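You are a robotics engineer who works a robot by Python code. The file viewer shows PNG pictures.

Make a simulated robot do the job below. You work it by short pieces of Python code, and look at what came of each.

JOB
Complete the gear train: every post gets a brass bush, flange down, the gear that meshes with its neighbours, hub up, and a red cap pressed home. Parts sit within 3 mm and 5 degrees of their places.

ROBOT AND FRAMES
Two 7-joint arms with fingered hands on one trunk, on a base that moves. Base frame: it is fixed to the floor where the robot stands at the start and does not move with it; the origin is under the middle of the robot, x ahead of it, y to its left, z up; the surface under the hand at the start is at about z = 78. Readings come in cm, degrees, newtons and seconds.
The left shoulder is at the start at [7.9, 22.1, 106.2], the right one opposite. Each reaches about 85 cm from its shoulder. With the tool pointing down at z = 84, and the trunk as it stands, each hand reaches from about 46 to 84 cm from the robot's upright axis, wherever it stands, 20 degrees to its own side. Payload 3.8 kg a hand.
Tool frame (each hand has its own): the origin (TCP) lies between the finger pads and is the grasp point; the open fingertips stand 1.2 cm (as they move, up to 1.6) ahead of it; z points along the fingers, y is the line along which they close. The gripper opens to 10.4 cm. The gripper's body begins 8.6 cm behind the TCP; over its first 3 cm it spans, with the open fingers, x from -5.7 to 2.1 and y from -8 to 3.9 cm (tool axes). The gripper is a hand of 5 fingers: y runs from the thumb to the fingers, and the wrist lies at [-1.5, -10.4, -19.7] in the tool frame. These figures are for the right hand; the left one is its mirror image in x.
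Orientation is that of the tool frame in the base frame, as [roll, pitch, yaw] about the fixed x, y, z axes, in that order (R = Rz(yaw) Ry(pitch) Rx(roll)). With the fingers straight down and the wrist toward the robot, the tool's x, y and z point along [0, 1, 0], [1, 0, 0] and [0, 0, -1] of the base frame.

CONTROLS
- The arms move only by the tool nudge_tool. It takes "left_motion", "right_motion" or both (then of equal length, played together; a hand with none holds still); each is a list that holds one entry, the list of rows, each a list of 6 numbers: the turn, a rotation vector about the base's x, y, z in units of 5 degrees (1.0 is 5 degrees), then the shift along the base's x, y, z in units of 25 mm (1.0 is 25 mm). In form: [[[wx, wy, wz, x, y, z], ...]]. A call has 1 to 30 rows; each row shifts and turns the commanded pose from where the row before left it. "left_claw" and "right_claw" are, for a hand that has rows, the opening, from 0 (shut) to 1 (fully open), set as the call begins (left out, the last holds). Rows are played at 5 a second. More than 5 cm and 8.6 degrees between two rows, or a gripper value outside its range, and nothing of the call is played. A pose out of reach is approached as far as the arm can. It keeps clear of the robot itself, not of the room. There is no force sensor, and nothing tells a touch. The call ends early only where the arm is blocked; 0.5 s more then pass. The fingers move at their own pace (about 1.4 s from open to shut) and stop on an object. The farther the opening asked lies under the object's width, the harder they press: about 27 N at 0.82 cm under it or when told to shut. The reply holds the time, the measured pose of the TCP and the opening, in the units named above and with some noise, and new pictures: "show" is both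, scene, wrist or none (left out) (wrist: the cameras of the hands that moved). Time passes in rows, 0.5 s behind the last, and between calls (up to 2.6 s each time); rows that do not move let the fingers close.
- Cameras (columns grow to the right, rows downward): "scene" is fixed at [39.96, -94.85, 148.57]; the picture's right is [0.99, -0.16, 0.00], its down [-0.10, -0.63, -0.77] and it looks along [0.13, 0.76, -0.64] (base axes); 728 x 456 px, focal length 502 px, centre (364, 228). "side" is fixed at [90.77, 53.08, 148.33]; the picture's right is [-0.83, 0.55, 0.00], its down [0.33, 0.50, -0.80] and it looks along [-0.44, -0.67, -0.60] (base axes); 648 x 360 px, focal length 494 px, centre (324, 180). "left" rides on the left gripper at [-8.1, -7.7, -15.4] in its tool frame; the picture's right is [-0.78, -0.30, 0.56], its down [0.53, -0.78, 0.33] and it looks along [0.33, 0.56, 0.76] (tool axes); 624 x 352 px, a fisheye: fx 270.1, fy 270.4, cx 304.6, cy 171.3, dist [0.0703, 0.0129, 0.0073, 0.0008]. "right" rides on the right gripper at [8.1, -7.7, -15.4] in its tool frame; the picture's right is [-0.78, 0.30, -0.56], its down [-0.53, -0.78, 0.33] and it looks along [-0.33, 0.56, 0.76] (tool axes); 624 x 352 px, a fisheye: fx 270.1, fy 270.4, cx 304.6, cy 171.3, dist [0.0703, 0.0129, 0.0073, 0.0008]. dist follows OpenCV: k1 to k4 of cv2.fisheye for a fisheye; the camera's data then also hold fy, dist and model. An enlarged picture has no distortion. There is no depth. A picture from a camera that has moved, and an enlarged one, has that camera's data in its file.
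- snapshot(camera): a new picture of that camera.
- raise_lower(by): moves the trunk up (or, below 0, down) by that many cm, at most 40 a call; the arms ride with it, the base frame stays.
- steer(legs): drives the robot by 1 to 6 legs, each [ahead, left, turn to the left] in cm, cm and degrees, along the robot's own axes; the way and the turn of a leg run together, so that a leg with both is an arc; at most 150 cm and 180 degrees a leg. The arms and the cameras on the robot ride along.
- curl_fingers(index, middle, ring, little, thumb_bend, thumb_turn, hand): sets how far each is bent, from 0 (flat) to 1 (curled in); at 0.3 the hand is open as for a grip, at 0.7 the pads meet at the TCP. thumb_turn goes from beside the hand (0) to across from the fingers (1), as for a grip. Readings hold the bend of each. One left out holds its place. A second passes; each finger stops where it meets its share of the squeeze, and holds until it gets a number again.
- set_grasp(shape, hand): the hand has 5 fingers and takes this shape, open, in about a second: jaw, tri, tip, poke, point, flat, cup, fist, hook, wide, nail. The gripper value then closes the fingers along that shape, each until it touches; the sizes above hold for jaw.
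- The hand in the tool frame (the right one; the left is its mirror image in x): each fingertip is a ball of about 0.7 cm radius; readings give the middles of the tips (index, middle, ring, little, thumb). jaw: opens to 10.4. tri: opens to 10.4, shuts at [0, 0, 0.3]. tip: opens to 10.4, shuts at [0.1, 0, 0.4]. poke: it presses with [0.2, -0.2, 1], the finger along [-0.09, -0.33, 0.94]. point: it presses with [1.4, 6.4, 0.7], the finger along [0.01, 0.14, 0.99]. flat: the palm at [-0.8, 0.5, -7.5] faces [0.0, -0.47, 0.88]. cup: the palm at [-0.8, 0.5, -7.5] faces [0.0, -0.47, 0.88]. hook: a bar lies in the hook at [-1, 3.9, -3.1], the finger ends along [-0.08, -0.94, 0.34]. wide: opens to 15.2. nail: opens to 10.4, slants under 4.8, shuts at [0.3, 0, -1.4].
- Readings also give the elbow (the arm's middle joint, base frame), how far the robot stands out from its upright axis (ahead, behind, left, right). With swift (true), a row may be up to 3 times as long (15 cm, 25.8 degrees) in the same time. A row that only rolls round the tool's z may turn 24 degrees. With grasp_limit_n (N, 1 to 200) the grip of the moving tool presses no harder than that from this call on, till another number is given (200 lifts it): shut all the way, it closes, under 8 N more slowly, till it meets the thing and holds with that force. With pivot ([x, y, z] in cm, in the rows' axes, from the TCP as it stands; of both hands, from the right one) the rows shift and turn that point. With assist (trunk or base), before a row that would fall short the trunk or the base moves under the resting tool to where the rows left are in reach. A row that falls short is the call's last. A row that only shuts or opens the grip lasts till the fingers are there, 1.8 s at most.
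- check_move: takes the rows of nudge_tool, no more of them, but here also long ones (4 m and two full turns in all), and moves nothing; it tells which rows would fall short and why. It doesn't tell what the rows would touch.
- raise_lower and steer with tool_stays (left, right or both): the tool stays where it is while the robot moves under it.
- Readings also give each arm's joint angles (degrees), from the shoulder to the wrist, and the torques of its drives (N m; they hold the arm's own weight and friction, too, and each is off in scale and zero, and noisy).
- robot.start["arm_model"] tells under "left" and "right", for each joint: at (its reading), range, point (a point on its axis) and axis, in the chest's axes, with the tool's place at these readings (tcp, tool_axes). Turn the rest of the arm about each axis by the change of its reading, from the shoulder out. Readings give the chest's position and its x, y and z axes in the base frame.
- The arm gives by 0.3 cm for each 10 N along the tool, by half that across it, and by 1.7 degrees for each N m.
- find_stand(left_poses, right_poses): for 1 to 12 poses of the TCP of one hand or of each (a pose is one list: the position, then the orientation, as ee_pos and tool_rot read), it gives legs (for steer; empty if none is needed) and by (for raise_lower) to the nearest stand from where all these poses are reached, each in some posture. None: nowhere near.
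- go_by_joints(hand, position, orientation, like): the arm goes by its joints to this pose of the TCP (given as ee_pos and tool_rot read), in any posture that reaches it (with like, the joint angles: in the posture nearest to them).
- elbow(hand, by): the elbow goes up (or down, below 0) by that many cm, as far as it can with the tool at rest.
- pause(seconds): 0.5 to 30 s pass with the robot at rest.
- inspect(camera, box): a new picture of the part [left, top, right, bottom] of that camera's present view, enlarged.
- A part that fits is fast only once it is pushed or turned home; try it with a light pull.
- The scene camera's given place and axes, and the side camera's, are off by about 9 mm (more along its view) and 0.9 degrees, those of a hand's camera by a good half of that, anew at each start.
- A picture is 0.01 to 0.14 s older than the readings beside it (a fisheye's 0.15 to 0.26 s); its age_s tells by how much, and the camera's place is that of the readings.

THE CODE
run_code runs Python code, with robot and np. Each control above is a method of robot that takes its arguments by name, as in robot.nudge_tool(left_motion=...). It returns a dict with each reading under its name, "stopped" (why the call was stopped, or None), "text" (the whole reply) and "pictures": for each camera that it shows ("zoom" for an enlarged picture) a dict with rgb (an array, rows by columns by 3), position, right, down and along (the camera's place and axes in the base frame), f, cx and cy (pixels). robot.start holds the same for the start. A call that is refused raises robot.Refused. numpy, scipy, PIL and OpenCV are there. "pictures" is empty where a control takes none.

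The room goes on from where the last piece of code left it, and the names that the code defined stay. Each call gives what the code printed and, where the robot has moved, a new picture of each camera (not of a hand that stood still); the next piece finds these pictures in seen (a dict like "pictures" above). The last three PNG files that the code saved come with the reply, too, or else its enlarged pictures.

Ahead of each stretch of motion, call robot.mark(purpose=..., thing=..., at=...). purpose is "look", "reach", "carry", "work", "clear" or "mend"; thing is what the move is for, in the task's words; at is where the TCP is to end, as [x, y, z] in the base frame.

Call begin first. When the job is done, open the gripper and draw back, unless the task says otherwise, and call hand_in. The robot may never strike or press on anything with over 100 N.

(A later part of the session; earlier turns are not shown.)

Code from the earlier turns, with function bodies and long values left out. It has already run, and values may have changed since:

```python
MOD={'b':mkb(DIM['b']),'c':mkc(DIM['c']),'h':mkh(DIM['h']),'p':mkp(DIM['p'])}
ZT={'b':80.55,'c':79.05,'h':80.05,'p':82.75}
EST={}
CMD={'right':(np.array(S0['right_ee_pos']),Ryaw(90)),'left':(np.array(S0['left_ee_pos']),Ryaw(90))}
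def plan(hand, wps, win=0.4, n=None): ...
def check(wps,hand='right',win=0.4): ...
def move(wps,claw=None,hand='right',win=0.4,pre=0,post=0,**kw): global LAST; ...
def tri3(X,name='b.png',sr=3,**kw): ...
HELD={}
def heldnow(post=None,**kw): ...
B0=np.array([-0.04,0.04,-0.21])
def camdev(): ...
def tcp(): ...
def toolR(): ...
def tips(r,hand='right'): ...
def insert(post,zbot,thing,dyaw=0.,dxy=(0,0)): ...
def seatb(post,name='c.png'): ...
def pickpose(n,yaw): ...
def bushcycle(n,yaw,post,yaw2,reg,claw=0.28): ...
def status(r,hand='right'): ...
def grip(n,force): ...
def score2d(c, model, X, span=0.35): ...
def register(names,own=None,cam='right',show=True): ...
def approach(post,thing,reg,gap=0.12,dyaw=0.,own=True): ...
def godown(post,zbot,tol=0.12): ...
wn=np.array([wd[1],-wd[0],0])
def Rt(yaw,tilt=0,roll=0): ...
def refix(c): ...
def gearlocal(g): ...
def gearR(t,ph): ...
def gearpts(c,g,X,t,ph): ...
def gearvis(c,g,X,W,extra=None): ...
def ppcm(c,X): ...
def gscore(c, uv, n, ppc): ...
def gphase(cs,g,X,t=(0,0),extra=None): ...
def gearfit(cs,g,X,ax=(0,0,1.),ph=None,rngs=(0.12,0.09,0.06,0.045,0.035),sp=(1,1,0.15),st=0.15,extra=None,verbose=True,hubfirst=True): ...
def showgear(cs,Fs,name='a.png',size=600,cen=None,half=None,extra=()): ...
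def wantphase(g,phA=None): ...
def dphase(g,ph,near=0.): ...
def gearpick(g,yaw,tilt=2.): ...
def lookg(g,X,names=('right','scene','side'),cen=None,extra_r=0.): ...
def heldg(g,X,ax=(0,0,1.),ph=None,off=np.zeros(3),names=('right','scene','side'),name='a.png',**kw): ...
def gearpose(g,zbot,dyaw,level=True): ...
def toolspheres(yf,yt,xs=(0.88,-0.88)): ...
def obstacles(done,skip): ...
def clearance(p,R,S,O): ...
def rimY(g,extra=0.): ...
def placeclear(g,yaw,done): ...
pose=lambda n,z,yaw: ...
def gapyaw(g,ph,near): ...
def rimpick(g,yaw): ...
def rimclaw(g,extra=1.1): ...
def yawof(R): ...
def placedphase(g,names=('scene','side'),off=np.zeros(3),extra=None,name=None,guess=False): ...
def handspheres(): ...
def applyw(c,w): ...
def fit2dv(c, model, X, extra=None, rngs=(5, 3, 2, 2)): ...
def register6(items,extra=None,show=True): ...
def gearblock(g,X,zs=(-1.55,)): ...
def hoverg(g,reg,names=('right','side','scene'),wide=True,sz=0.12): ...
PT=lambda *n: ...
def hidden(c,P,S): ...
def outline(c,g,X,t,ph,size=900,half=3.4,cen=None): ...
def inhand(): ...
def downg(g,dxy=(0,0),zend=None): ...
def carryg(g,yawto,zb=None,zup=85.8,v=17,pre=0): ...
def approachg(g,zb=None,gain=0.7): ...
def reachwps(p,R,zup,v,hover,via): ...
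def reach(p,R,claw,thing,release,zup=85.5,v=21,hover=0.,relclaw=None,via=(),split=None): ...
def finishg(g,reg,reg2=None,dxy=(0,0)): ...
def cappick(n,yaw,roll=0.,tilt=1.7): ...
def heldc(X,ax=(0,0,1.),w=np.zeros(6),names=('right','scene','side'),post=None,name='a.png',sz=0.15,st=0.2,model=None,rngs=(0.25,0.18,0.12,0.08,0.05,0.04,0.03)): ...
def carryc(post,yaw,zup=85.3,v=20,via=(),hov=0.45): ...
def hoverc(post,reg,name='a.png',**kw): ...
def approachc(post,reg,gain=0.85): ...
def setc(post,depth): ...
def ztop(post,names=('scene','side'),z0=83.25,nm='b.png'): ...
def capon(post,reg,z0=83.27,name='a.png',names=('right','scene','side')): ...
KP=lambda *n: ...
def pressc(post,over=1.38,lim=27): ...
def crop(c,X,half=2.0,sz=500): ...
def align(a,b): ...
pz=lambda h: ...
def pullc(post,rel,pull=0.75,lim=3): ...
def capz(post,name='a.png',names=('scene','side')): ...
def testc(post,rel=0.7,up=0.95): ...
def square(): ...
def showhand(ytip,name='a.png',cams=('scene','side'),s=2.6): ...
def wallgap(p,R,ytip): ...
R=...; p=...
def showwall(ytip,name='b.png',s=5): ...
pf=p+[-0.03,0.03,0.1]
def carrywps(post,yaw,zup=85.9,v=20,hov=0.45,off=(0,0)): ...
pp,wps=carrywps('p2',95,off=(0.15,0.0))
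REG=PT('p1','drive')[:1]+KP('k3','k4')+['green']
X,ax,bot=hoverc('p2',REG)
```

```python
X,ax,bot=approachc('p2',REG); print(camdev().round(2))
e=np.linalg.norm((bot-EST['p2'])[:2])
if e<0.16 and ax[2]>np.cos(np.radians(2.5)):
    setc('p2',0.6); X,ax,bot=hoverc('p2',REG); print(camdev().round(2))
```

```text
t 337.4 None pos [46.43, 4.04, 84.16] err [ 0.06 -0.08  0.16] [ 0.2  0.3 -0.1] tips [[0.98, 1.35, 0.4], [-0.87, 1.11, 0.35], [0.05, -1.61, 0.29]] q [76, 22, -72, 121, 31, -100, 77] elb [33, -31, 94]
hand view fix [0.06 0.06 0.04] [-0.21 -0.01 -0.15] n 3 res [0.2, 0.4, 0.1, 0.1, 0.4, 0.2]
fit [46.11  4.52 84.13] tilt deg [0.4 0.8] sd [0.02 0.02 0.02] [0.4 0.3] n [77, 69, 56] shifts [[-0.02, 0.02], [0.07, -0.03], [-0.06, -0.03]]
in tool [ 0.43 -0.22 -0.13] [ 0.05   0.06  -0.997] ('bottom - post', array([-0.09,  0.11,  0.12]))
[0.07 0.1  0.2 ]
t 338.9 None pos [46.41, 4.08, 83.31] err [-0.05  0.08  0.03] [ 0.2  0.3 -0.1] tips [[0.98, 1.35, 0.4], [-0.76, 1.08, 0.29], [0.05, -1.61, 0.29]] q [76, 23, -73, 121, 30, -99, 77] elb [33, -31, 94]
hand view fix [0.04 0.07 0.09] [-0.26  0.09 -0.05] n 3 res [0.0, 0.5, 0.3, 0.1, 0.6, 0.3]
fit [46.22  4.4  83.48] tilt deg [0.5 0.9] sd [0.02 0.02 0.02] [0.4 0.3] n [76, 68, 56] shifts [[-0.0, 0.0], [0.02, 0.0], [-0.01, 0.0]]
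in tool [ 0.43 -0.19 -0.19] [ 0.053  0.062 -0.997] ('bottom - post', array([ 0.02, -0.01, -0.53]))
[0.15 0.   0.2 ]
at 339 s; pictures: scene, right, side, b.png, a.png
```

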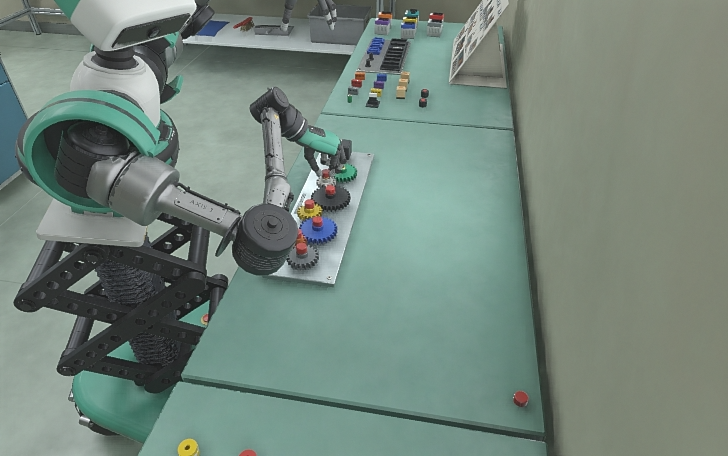

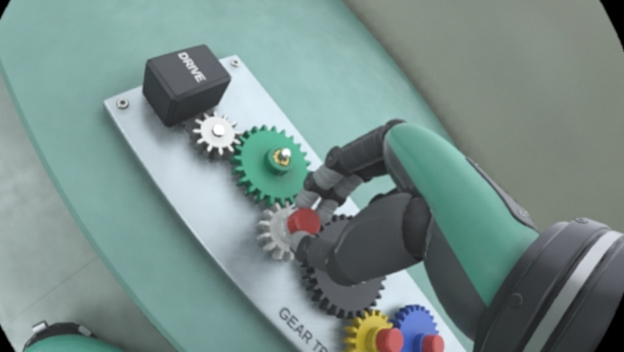

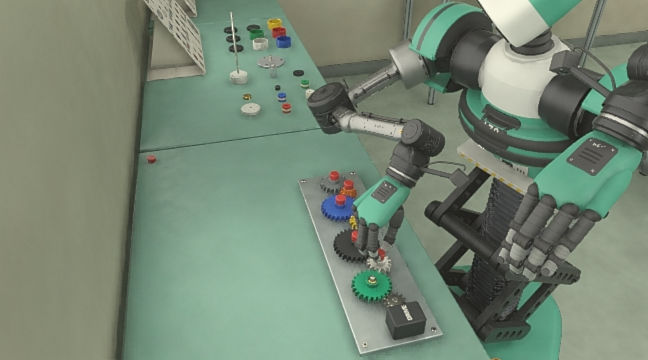

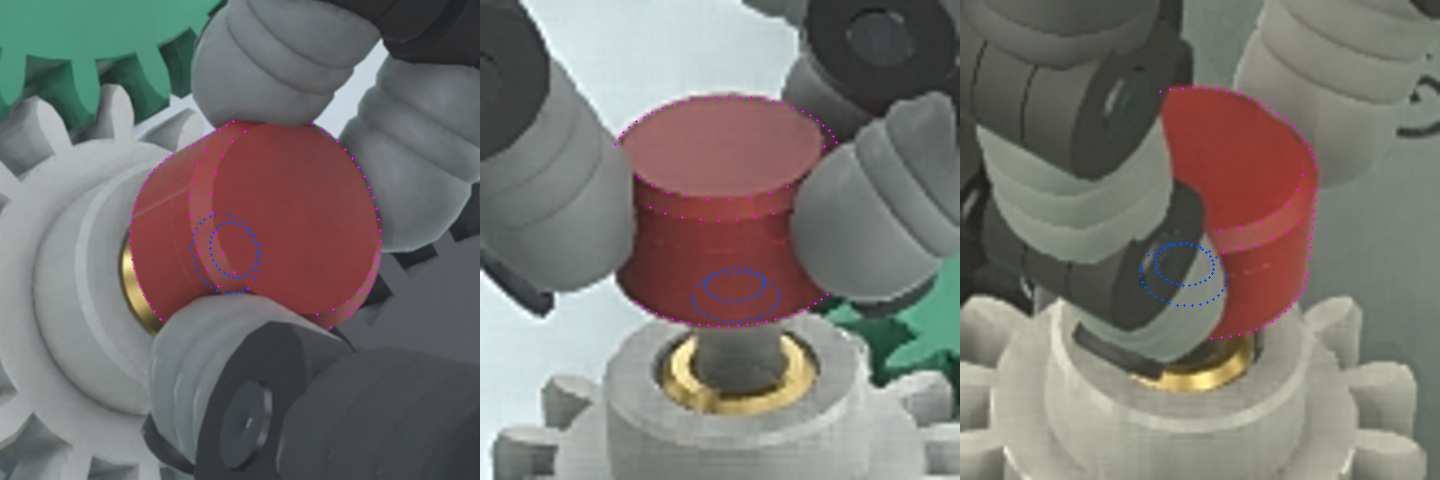

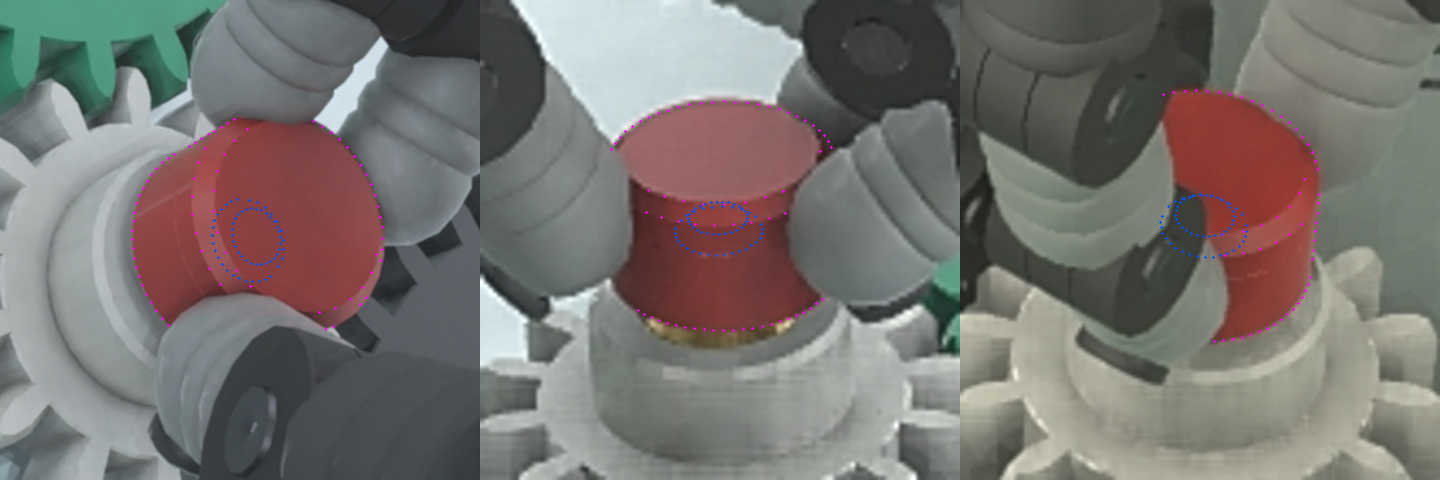

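```python
p0,R0=CMD['right']
q=p0+(R0@[0.41,-0.05,0])*[1,1,0]+[0,0,-0.1]
robot.mark(purpose='reach',thing='red cap',at=(q+B0).tolist())
move([(q,R0,1.2)],claw=0.27,pre=1)
move([],claw=0,pre=2,grasp_limit_n=10)
X,ax,bot=capon('p2',REG,z0=83.4); print(camdev().round(2))
```

```text
t 341.2 None pos [46.37, 4.34, 83.32] err [-0.01 -0.07  0.14] [ 0.2  0.3 -0.1] tips [[0.87, 2.07, 0.46], [-0.74, 2.11, 0.37], [0.0, -2.2, 0.22]] q [76, 22, -73, 120, 29, -99, 77] elb [33, -31, 94]
t 342.5 None pos [46.35, 4.35, 83.3] err [-0.03 -0.06  0.12] [ 0.2  0.3 -0.1] tips [[0.86, 1.09, 0.36], [-0.93, 1.41, 0.41], [-0.03, -1.52, 0.29]] q [76, 22, -73, 120, 29, -99, 77] elb [33, -31, 94]
hand view fix [ 0.03  0.06 -0.01] [-0.16  0.09 -0.07] n 3 res [0.2, 0.3, 0.0, 0.1, 0.4, 0.3]
fit [46.2   4.36 83.35] tilt deg [ 0.1 -1. ] sd [0.02 0.02 0.03] [0.4 0.3] n [77, 83, 38] shifts [[-0.0, 0.0], [0.03, 0.01], [-0.02, 0.0]]
in tool [-0.03 -0.17 -0.18] [ 0.019  0.051 -0.999] ('bottom - post', array([ 0.01, -0.01, -0.66]))
[ 0.03 -0.02  0.13]
at 343 s; pictures: scene, right, side, a.png
```

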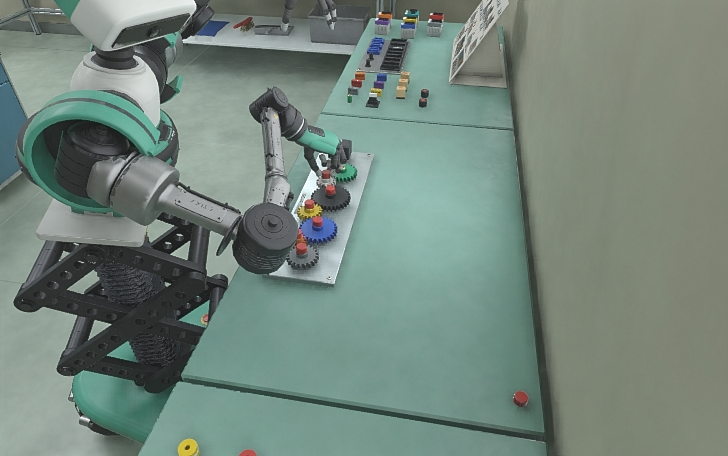

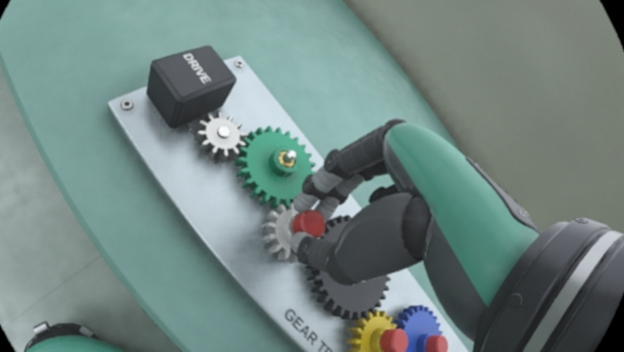

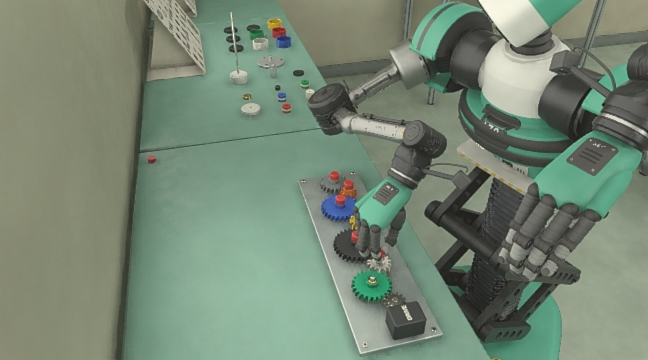

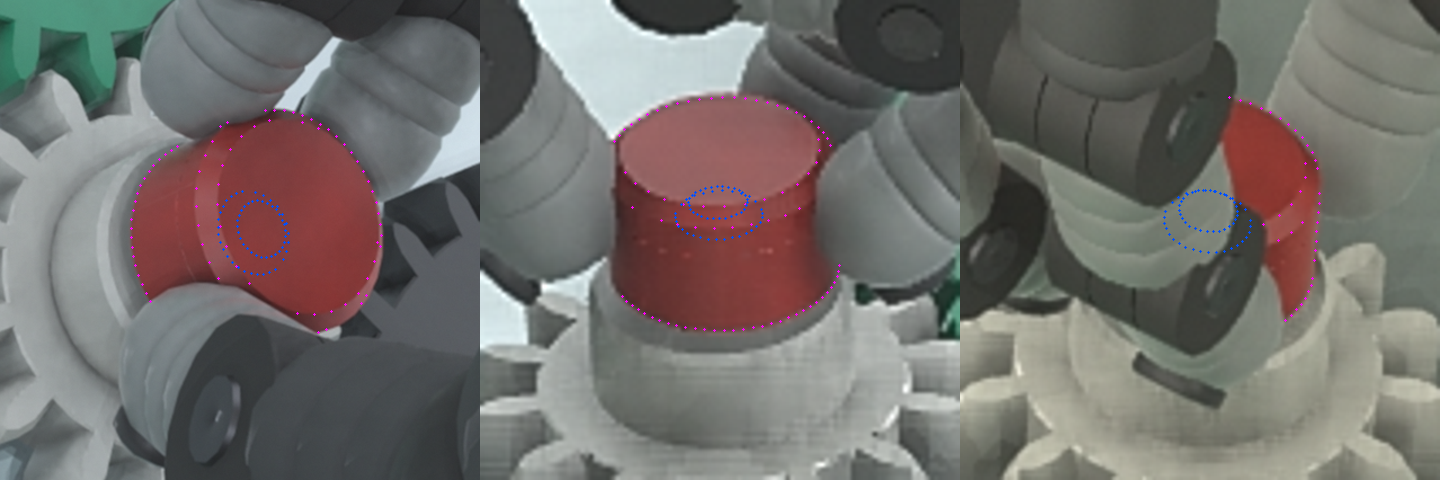

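```python
X=pressc('p2',over=1.28,lim=14)
if X[2]<83.26 and square(): X=testc('p2')
```

```text
t 344.4 None pos [46.37, 4.6, 82.49] err [-0.01  0.19  0.71] [ 0.5 -0.3 -0. ] tips [[0.77, 0.89, 0.28], [-0.83, 1.28, 0.25], [0.12, -1.48, 0.2]] q [75, 22, -74, 120, 28, -98, 78] elb [33, -30, 93]
[7.22, 1.75, 1.83, 0.74, 0.51, -0.62, -0.25]
hand view fix [ 0.03  0.06 -0.02] [-0.17  0.04 -0.14] n 3 res [0.3, 0.4, 0.1, 0.0, 0.4, 0.3]
fit [46.2   4.4  83.22] tilt deg [-0.8 -0.6] sd [0.02 0.02 0.03] [0.4 0.3] n [72, 103, 38] shifts [[-0.0, 0.0], [0.02, 0.01], [0.0, -0.01]]
in tool [ 0.07 -0.1  -1.45] [ 0.028  0.036 -0.999] ('bottom - post', array([ 0.02,  0.03, -0.79]))
camdev [-0.11  0.12  0.88]
t 345.4 None pos [46.32, 4.52, 82.71] err [-0.06  0.11  0.23] [ 0.3  0.2 -0. ] tips [[0.86, 0.96, 0.32], [-0.9, 1.43, 0.42], [0.17, -1.46, 0.36]] q [75, 22, -73, 120, 28, -98, 77] elb [33, -30, 93]
t 346.8 None pos [46.45, 4.47, 83.41] err [ 0.07  0.06 -0.02] [ 0.2  0.2 -0.1] tips [[0.99, 1.08, 0.44], [-0.79, 1.37, 0.51], [-0.13, -1.69, 0.31]] q [76, 22, -72, 120, 29, -100, 77] elb [33, -31, 94]
[14.84, -1.23, 7.56, 3.21, -1.38, 0.11, -0.02]
hand view fix [0.03 0.09 0.05] [-0.24  0.14 -0.09] n 3 res [0.1, 0.5, 0.2, 0.0, 0.6, 0.4]
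fit [46.19  4.4  83.23] tilt deg [-0.1 -0.5] sd [0.02 0.02 0.03] [0.4 0.3] n [77, 86, 41] shifts [[-0.0, 0.0], [0.02, 0.01], [-0.02, 0.01]]
in tool [ 0.   -0.19  0.19] [ 0.028  0.049 -0.998] ('bottom - post', array([ 0.  ,  0.02, -0.78]))
camdev [ 0.15 -0.04  0.08]
at 347 s; pictures: scene, side, a.png, b.png
```

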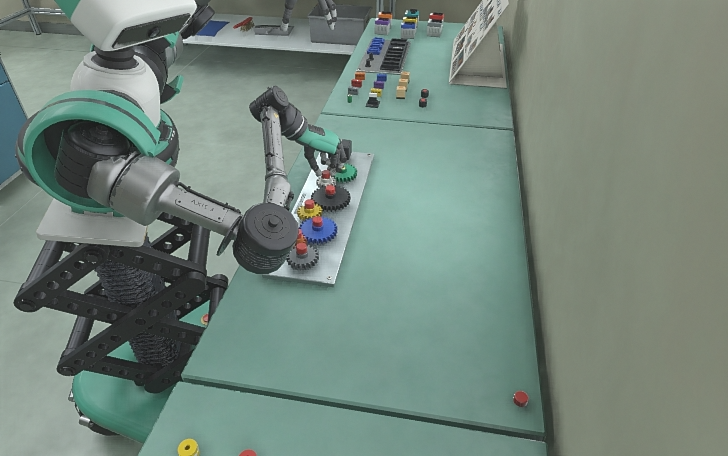

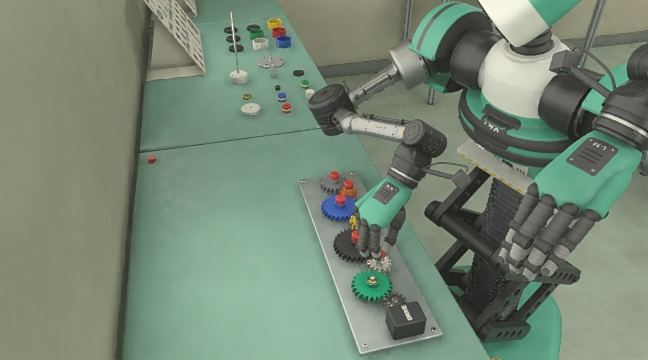

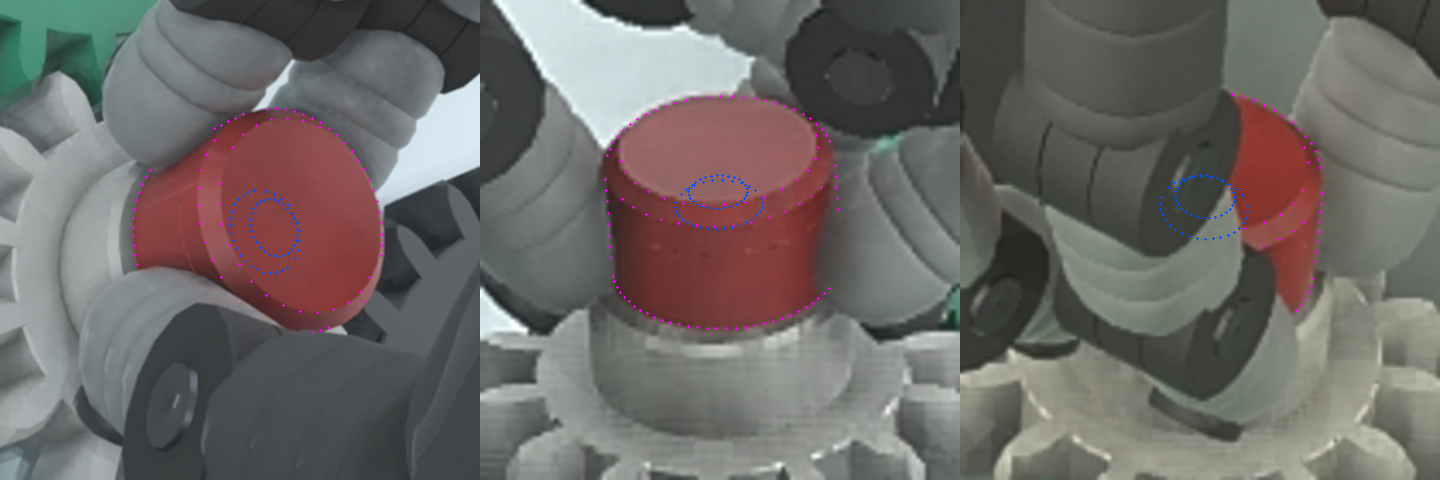

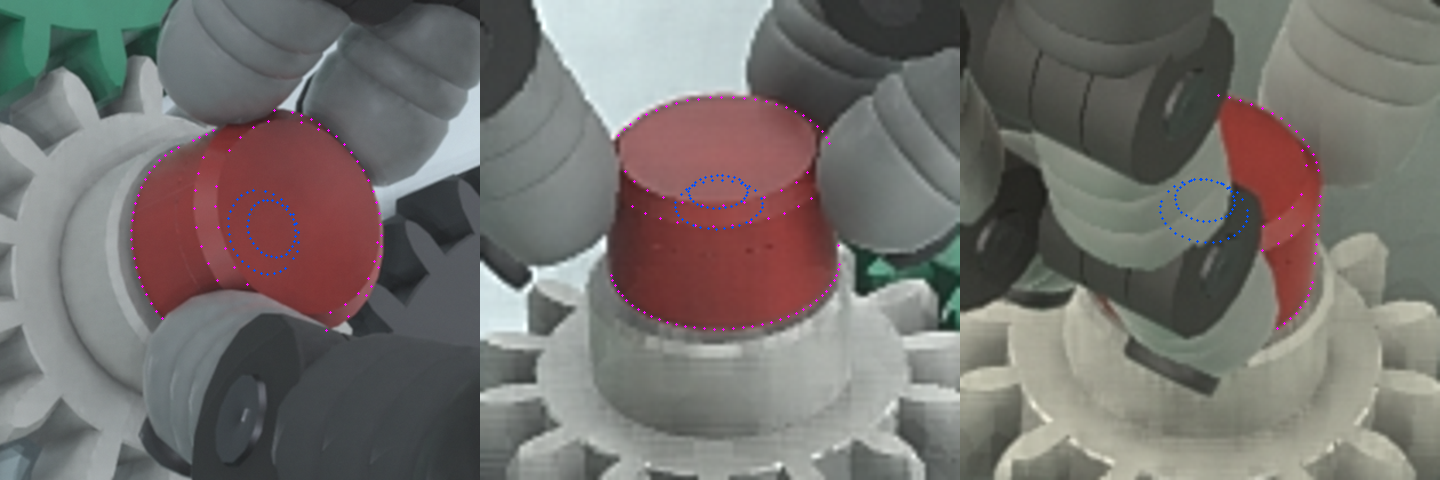

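```python
EST['k2']=np.r_[EST['p2'][:2],83.225]
p0,R0=CMD['right']
def lastwps(p,R,hover):
    ph=p+[0,0,hover]; u=(ph-p0)*[1,1,0]; u/=np.linalg.norm(u)
    return [(np.r_[p0[:2],85.7],R0,14),(np.r_[p0[:2],86.2]+1.5*u,R0,21),(np.r_[ph[:2],85.0]-3.0*wn-B0*[1,1,0],R,21,40),(p-B0+[0,0,2.4]-0.3*wn,R,9),(ph-B0,R,4)]
for yaw in (14,16,18,20):
    for roll,tilt in ((4,4),(5,4)):
        p,R=cappick('c3',yaw,roll,tilt); p=p+(R@[0.08,0.12,0])*[1,1,0]+[0,0,0.1]
        n,t=check(lastwps(p,R,0)); w_=p+R@[-1.5,-10.4,-19.7]
        print(yaw,roll,tilt,wallgap(p,R,2.25),round(np.linalg.norm(w_-[7.9,-22.1,106.2]),2),n,t[:110])
p_,R_=cappick('c5',12,4,3); print(np.linalg.norm(p_+[0,0,.1]+R_@[-1.5,-10.4,-19.7]-[7.9,-22.1,106.2]))
```

```text
14 4 4 [2.3  0.86 1.98 2.27 1.72] 62.54 24 every row is in reach
14 5 4 [2.36 0.91 2.1  2.27 1.97] 62.28 24 every row is in reach
16 4 4 [2.13 0.72 1.91 2.22 2.16] 62.28 24 every row is in reach
16 5 4 [2.18 0.77 2.02 2.22 2.4 ] 62.03 24 every row is in reach
18 4 4 [1.95 0.59 1.84 2.17 2.59] 62.04 24 every row is in reach
18 5 4 [2.01 0.64 1.95 2.18 2.83] 61.8 24 every row is in reach
20 4 4 [1.78 0.47 1.77 2.13 3.03] 61.81 24 every row is in reach
20 5 4 [1.84 0.51 1.88 2.13 3.26] 61.58 24 every row is in reach
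62.53681884826523
at 347 s; pictures: scene, side
```

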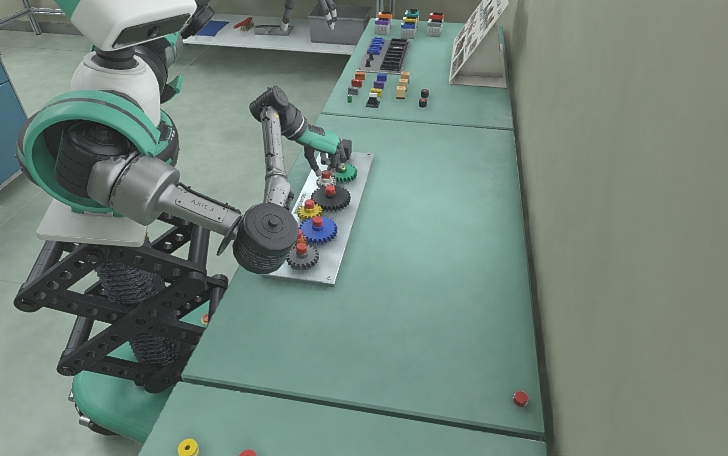

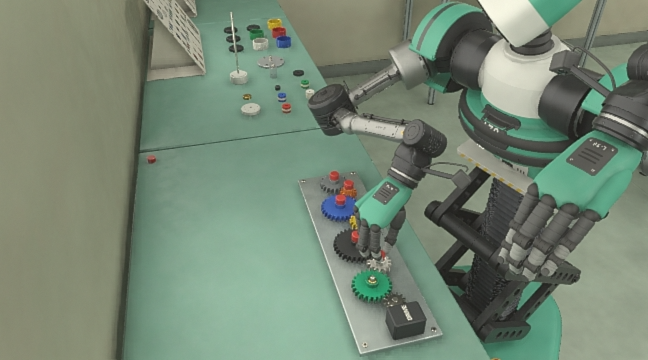

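```python
p,R=cappick('c3',15,4.5,4); p=p+(R@[0.08,0.12,0])*[1,1,0]+[0,0,0.08]
wps=lastwps(p,R,0); rows,poses=plan('right',wps,0.4); print([float(wallgap(a+B0,b,2.3).min()) for a,b in poses][-9:], check(wps))
robot.mark(purpose='clear',thing='red cap',at=[float(p0[0]),float(p0[1]),85.5]); move([],claw=0.31,pre=1)
robot.mark(purpose='reach',thing='red cap',at=p.tolist())
r=move(wps,claw=0.31,post=1)
print(camdev().round(2)); capz('p2')
tri3(EST['c3'],items=[(MOD['c'],EST['c3'])])
```

```text
[7.1, 4.96, 3.3, 2.1, 1.3, 0.98, 0.88, 0.81, 0.79] (24, 'every row is in reach')
t 348.4 None pos [46.37, 4.3, 83.62] err [-0.01 -0.11  0.19] [ 0.2  0.2 -0.1] tips [[0.88, 2.23, 0.39], [-0.85, 2.31, 0.38], [0.07, -2.39, 0.3]] q [76, 22, -72, 120, 30, -100, 77] elb [33, -30, 94]
t 353.6 None pos [70.6, -57.34, 79.42] err [ 0.13 -0.14  0.23] [ 0.3 -0.3 -0.1] tips [[0.8, 2.35, 0.44], [-0.85, 2.31, 0.38], [0.07, -2.39, 0.3]] q [90, 30, -53, 17, 23, -64, 70] elb [34, -35, 102]
[-0.01 -0.13  0.33]
fit [46.21  4.39 83.22] tilt deg [ 0.  -0.1] sd [0.03 0.04 0.04] [0.3 0.3] n [105, 108] shifts [[-0.0, 0.01], [0.0, -0.0]]
in tool [ -7.15 -65.3   -9.19] [ 0.079  0.072 -0.994] ('bottom - post', array([ 0.02,  0.01, -0.79]))
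at 354 s; pictures: scene, right, side, a.png, b.png
```

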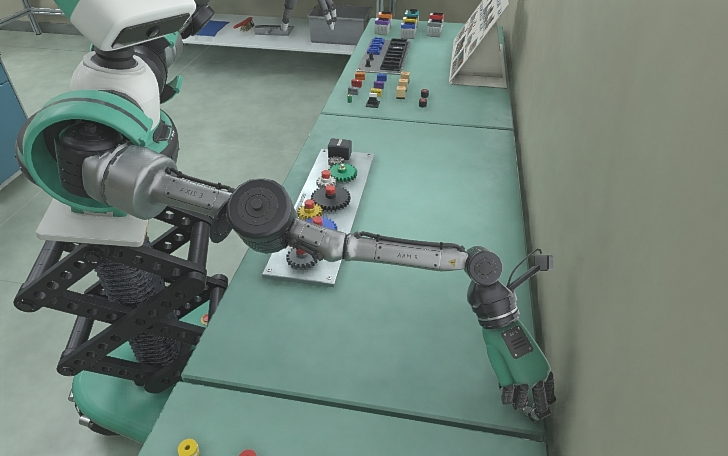

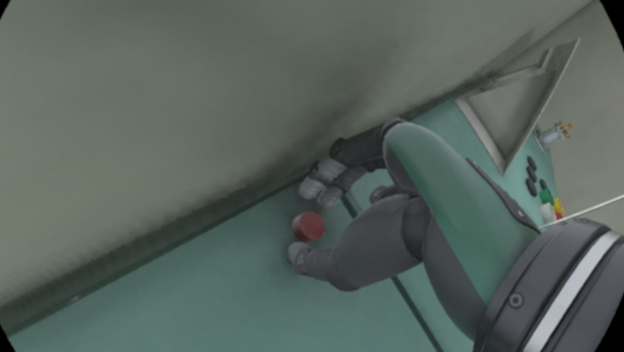

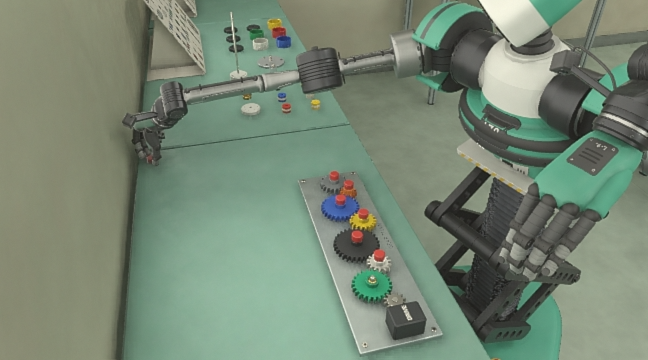

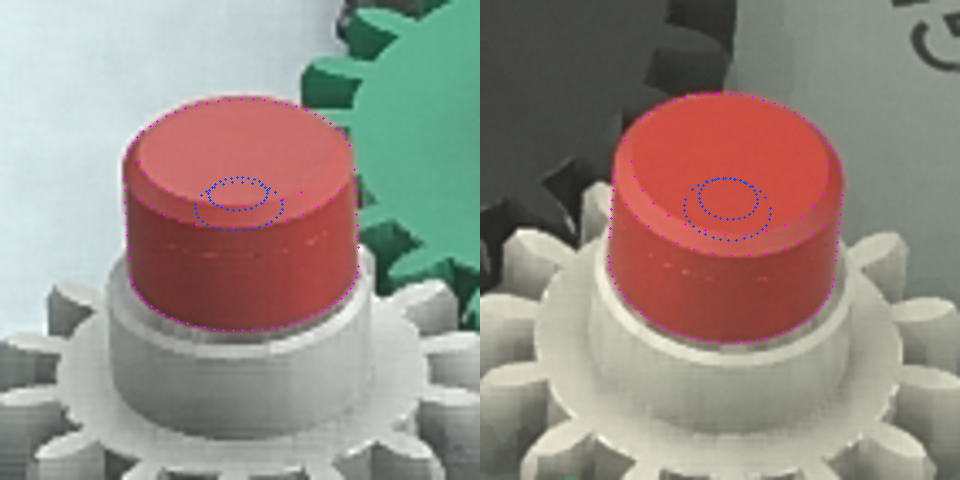

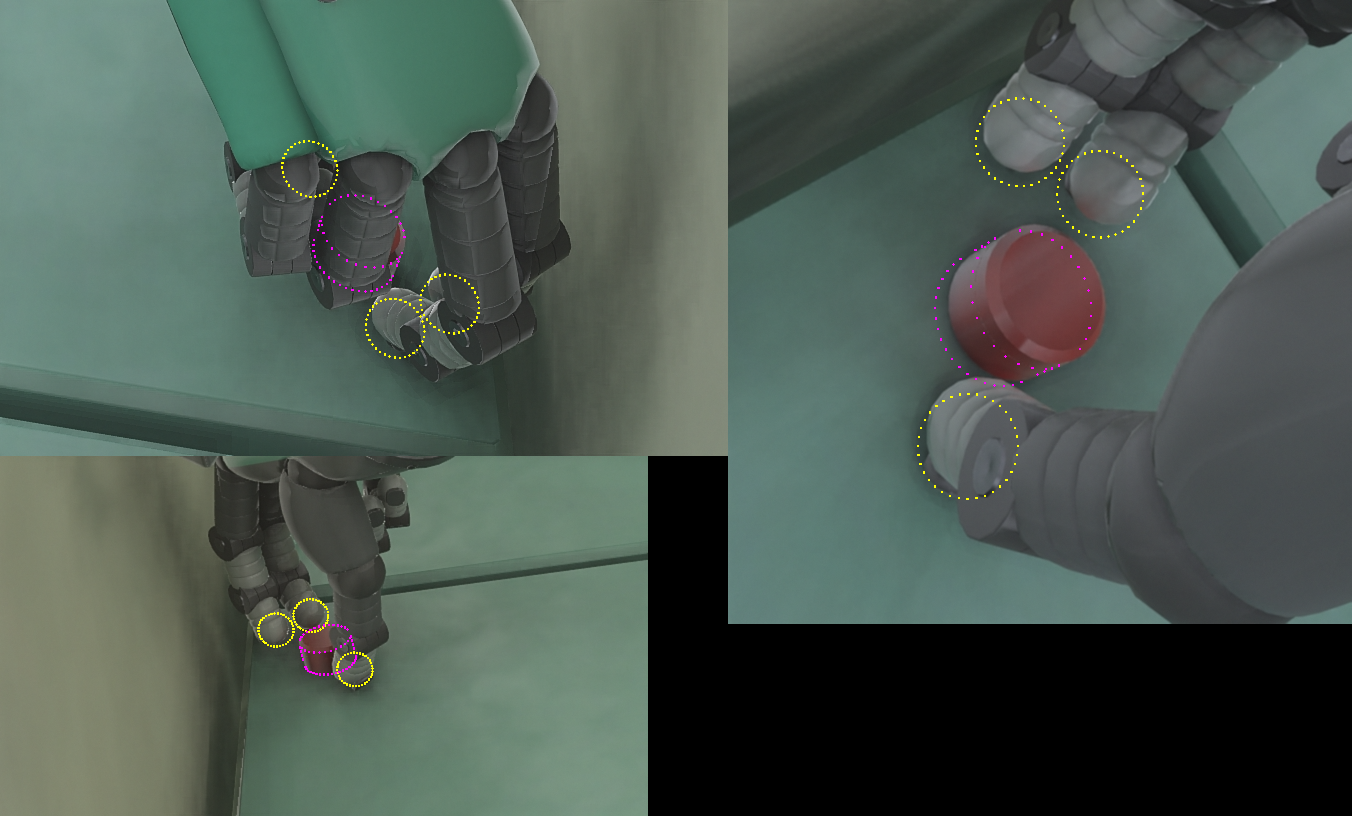

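```python
p0,R0=CMD['right']
move([(p0+[0,0,-0.2]+(R0@[-0.05,-0.05,0])*[1,1,0],R0,2.0)],win=0.2)
move([],claw=0,pre=3,grasp_limit_n=10)
X,ax,bot=heldc(EST['c3'],sz=0.05,st=0.03,name='b.png')
print(X-EST['c3'],camdev().round(2))
for yaw in (95,100,105,110):
    pp,wps=carrywps('p1',yaw); print(yaw,check(wps,win=0.5))
```

```text
t 354.4 None pos [70.5, -57.19, 79.24] err [ 0.09 -0.02  0.25] [ 0.3 -0.4 -0.2] tips [[0.8, 2.35, 0.44], [-0.85, 2.31, 0.38], [0.04, -2.36, 0.17]] q [89, 31, -53, 19, 23, -65, 70] elb [34, -35, 101]
t 356.4 None pos [70.52, -57.18, 79.27] err [ 0.11 -0.01  0.28] [ 0.3 -0.4 -0.1] tips [[0.96, 1.03, 0.37], [-0.87, 1.19, 0.43], [-0.09, -1.67, 0.28]] q [90, 31, -53, 18, 23, -64, 70] elb [34, -35, 101]
fit [ 70.31 -57.03  79.38] tilt deg [ 0.2 -0.5] sd [0.02 0.03 0.03] [0.6 0.6] n [49, 7, 29] shifts [[0.0, -0.02], [-0.0, -0.03], [0.04, 0.0]]
in tool [-0.03 -0.13 -0.41] [ 0.08   0.079 -0.994] 
[-0.11520824  0.087335    0.05592477] [-0.02  0.04  0.44]
95 (24, 'every row is in reach')
100 (24, 'every row is in reach')
105 (24, 'every row is in reach')
110 (24, 'every row is in reach')
at 356 s; pictures: scene, right, side, b.png
```

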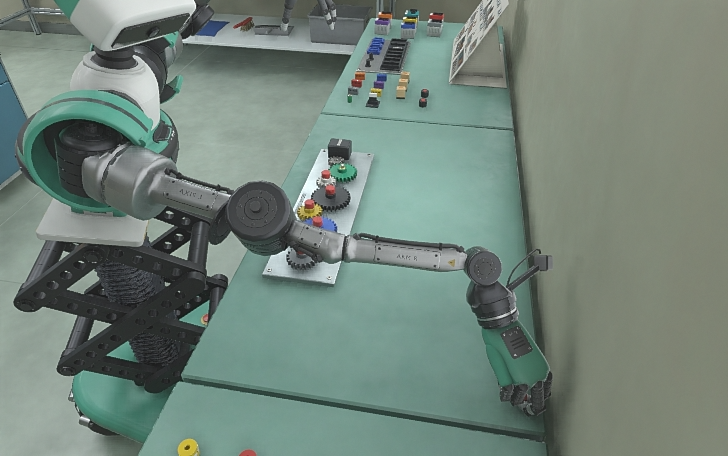

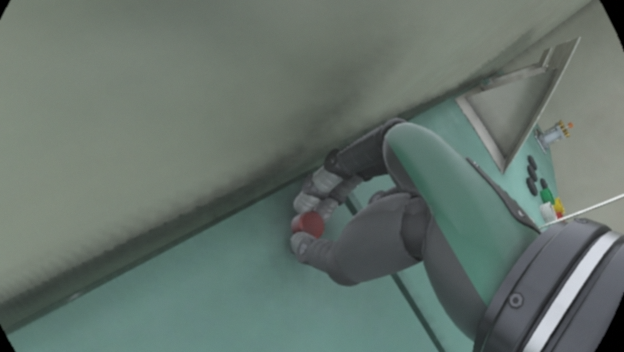

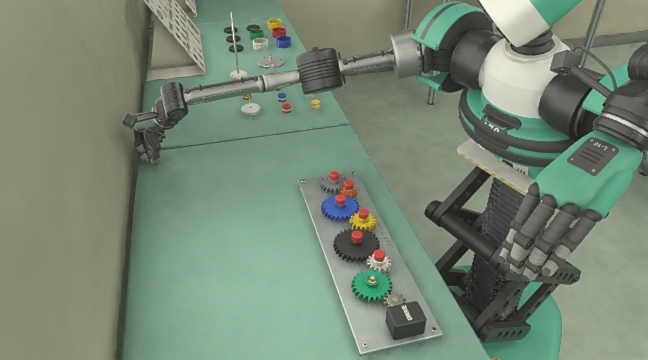

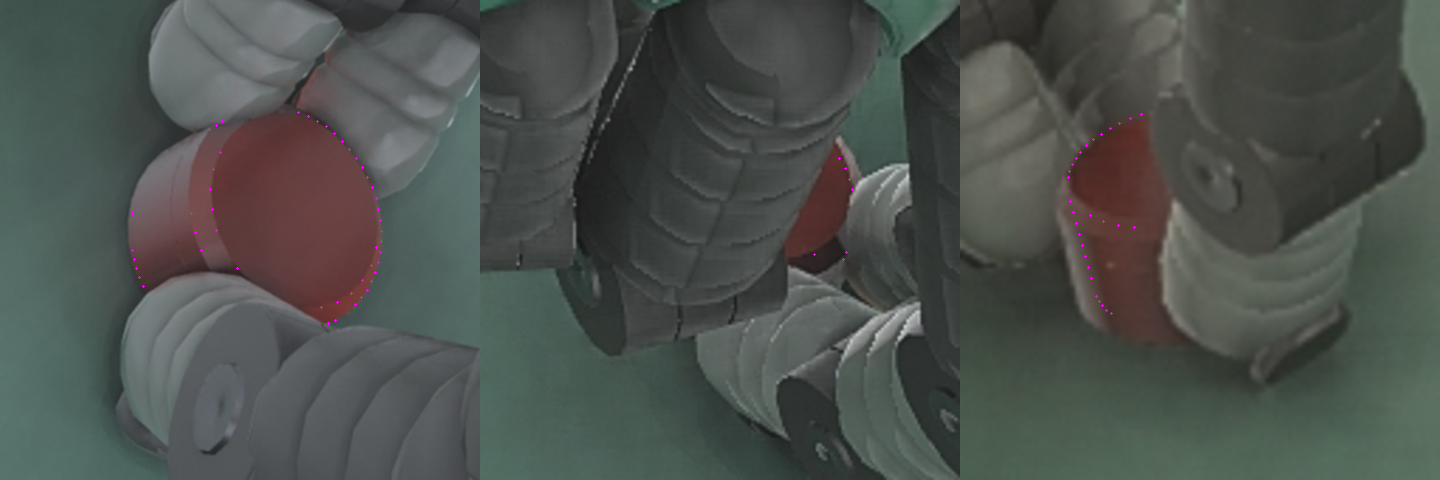

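```python
pp,wps=carrywps('p1',108,hov=0.68,off=(0.15,-0.05))
robot.mark(purpose='carry',thing='red cap',at=pp.tolist())
move(wps,win=0.5,post=1)
REG=KP('k2','k3','k4')+['white','green']
register6(REG)
X,ax,bot=heldc(tcp()+toolR()@(HELD['p']+[0,0,0.2]),toolR()@HELD['a'],register6(REG,show=False),post='p1')
```

```text
t 361.8 None pos [50.86, 7.98, 84.38] err [0.02 0.01 0.08] [ 0.3  0.4 -0.1] tips [[0.96, 1.03, 0.37], [-0.87, 1.19, 0.43], [0.04, -1.48, 0.26]] q [77, 20, -70, 111, 34, -84, 63] elb [34, -30, 94]
   k2 [ 0.23 -0.17] res 0.007 0.99
   white [ 0.19 -0.17] res 0.009 0.71
   green [ 0.21 -0.18] res 0.018 0.86
hand view fix [-0.01  0.05 -0.01] [-0.19  0.14 -0.03] n 3 res [0.4, 0.8, 0.5, 0.5, 0.4, 0.3]
hand view fix [-0.01  0.06 -0.01] [-0.19  0.14 -0.03] n 3 res [0.4, 0.8, 0.5, 0.5, 0.4, 0.3]
fit [50.64  8.13 84.41] tilt deg [-0.8 -1.1] sd [0.02 0.02 0.02] [0.5 0.4] n [70, 73, 23] shifts [[-0.01, 0.0], [0.02, 0.01], [-0.03, 0.01]]
in tool [ 0.22 -0.14 -0.1 ] [ 0.066  0.06  -0.996] ('bottom - post', array([0.1 , 0.24, 0.4 ]))
at 362 s; pictures: scene, right, side, a.png
```

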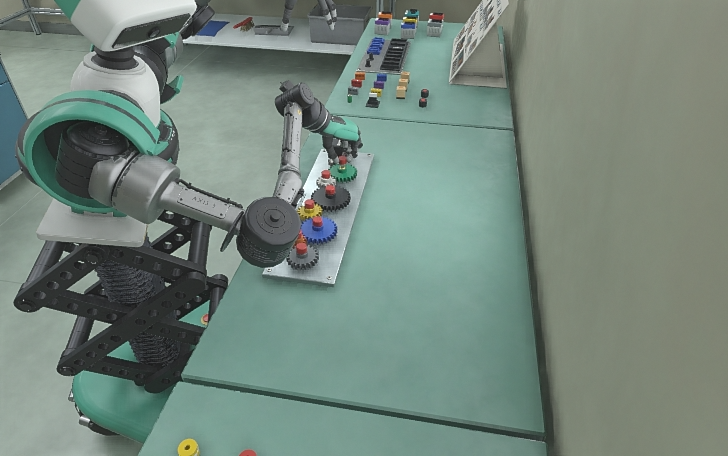

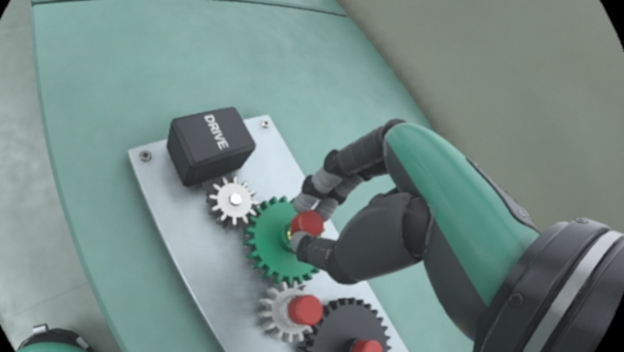

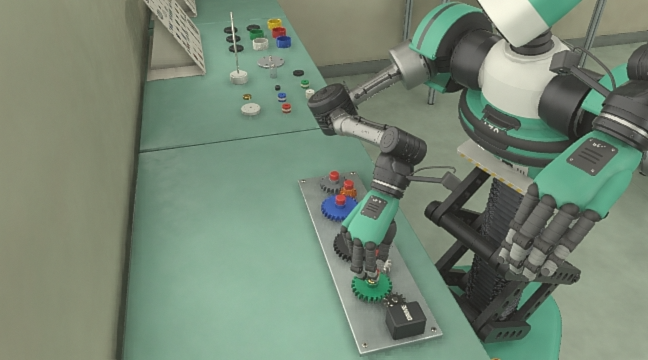

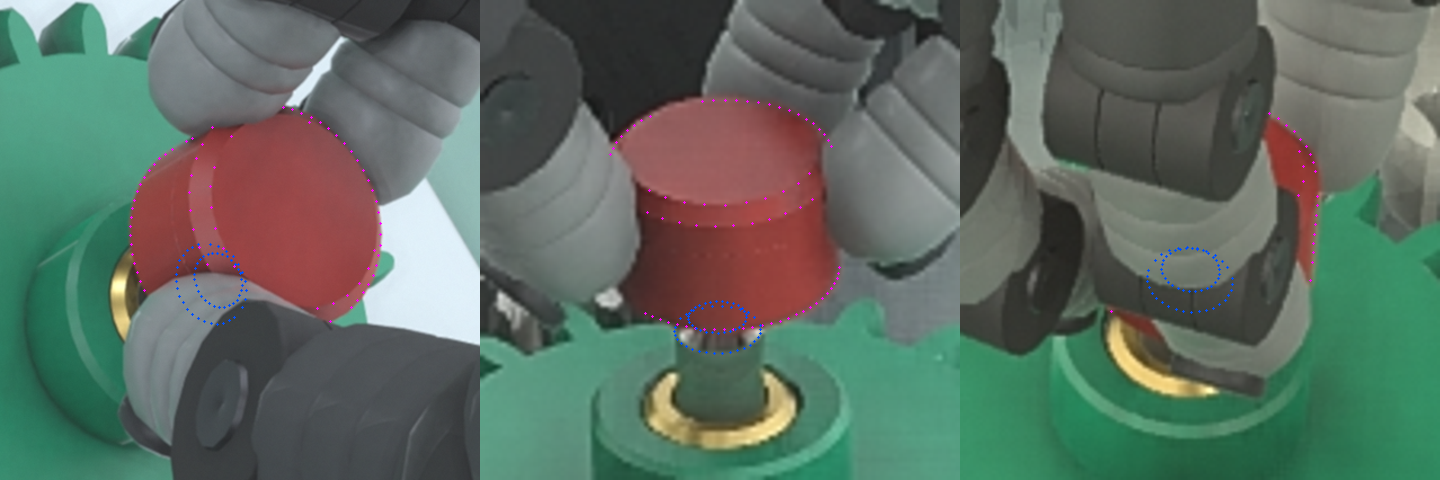

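```python
X,ax,bot=approachc('p1',REG); print(camdev().round(2))
e=np.linalg.norm((bot-EST['p1'])[:2])
if e<0.16 and ax[2]>np.cos(np.radians(2.5)):
    setc('p1',0.6); X,ax,bot=hoverc('p1',REG); print(camdev().round(2))
```

```text
t 362.9 None pos [50.83, 7.81, 84.04] err [ 0.06  0.02 -0.  ] [ 0.1  0.2 -0.2] tips [[0.96, 1.03, 0.37], [-0.87, 1.19, 0.43], [0.04, -1.48, 0.26]] q [77, 20, -70, 110, 35, -85, 62] elb [34, -29, 94]
hand view fix [ 0.01  0.05 -0.  ] [-0.22  0.06  0.02] n 4 res [0.1, 0.8, 0.1, 0.1, 0.6, 0.3, 0.6, 0.4]
fit [50.63  7.89 84.14] tilt deg [0.7 0.3] sd [0.02 0.02 0.03] [0.4 0.4] n [69, 78, 21] shifts [[-0.0, 0.01], [0.02, -0.02], [-0.03, 0.04]]
in tool [ 0.14 -0.09 -0.09] [ 0.067  0.073 -0.995] ('bottom - post', array([ 0.07, -0.03,  0.13]))
[0.22 0.13 0.08]
t 364.4 None pos [50.87, 7.82, 83.27] err [ 0.17 -0.   -0.04] [ 0.1  0.2 -0.2] tips [[0.96, 1.03, 0.37], [-0.9, 1.22, 0.44], [0.19, -1.68, 0.33]] q [77, 20, -70, 110, 34, -85, 62] elb [34, -29, 94]
hand view fix [-0.01  0.03 -0.03] [-0.13  0.11  0.04] n 4 res [0.1, 0.8, 0.2, 0.2, 0.4, 0.7, 0.5, 0.5]
fit [50.59  7.89 83.38] tilt deg [-0.1 -0.9] sd [0.02 0.02 0.02] [0.5 0.4] n [66, 80, 23] shifts [[-0.0, 0.0], [0.01, 0.01], [-0.02, 0.02]]
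in tool [ 0.1  -0.09 -0.07] [ 0.051  0.054 -0.997] ('bottom - post', array([ 0.03, -0.01, -0.63]))
[ 0.18  0.05 -0.01]
at 364 s; pictures: scene, right, side, b.png, a.png
```

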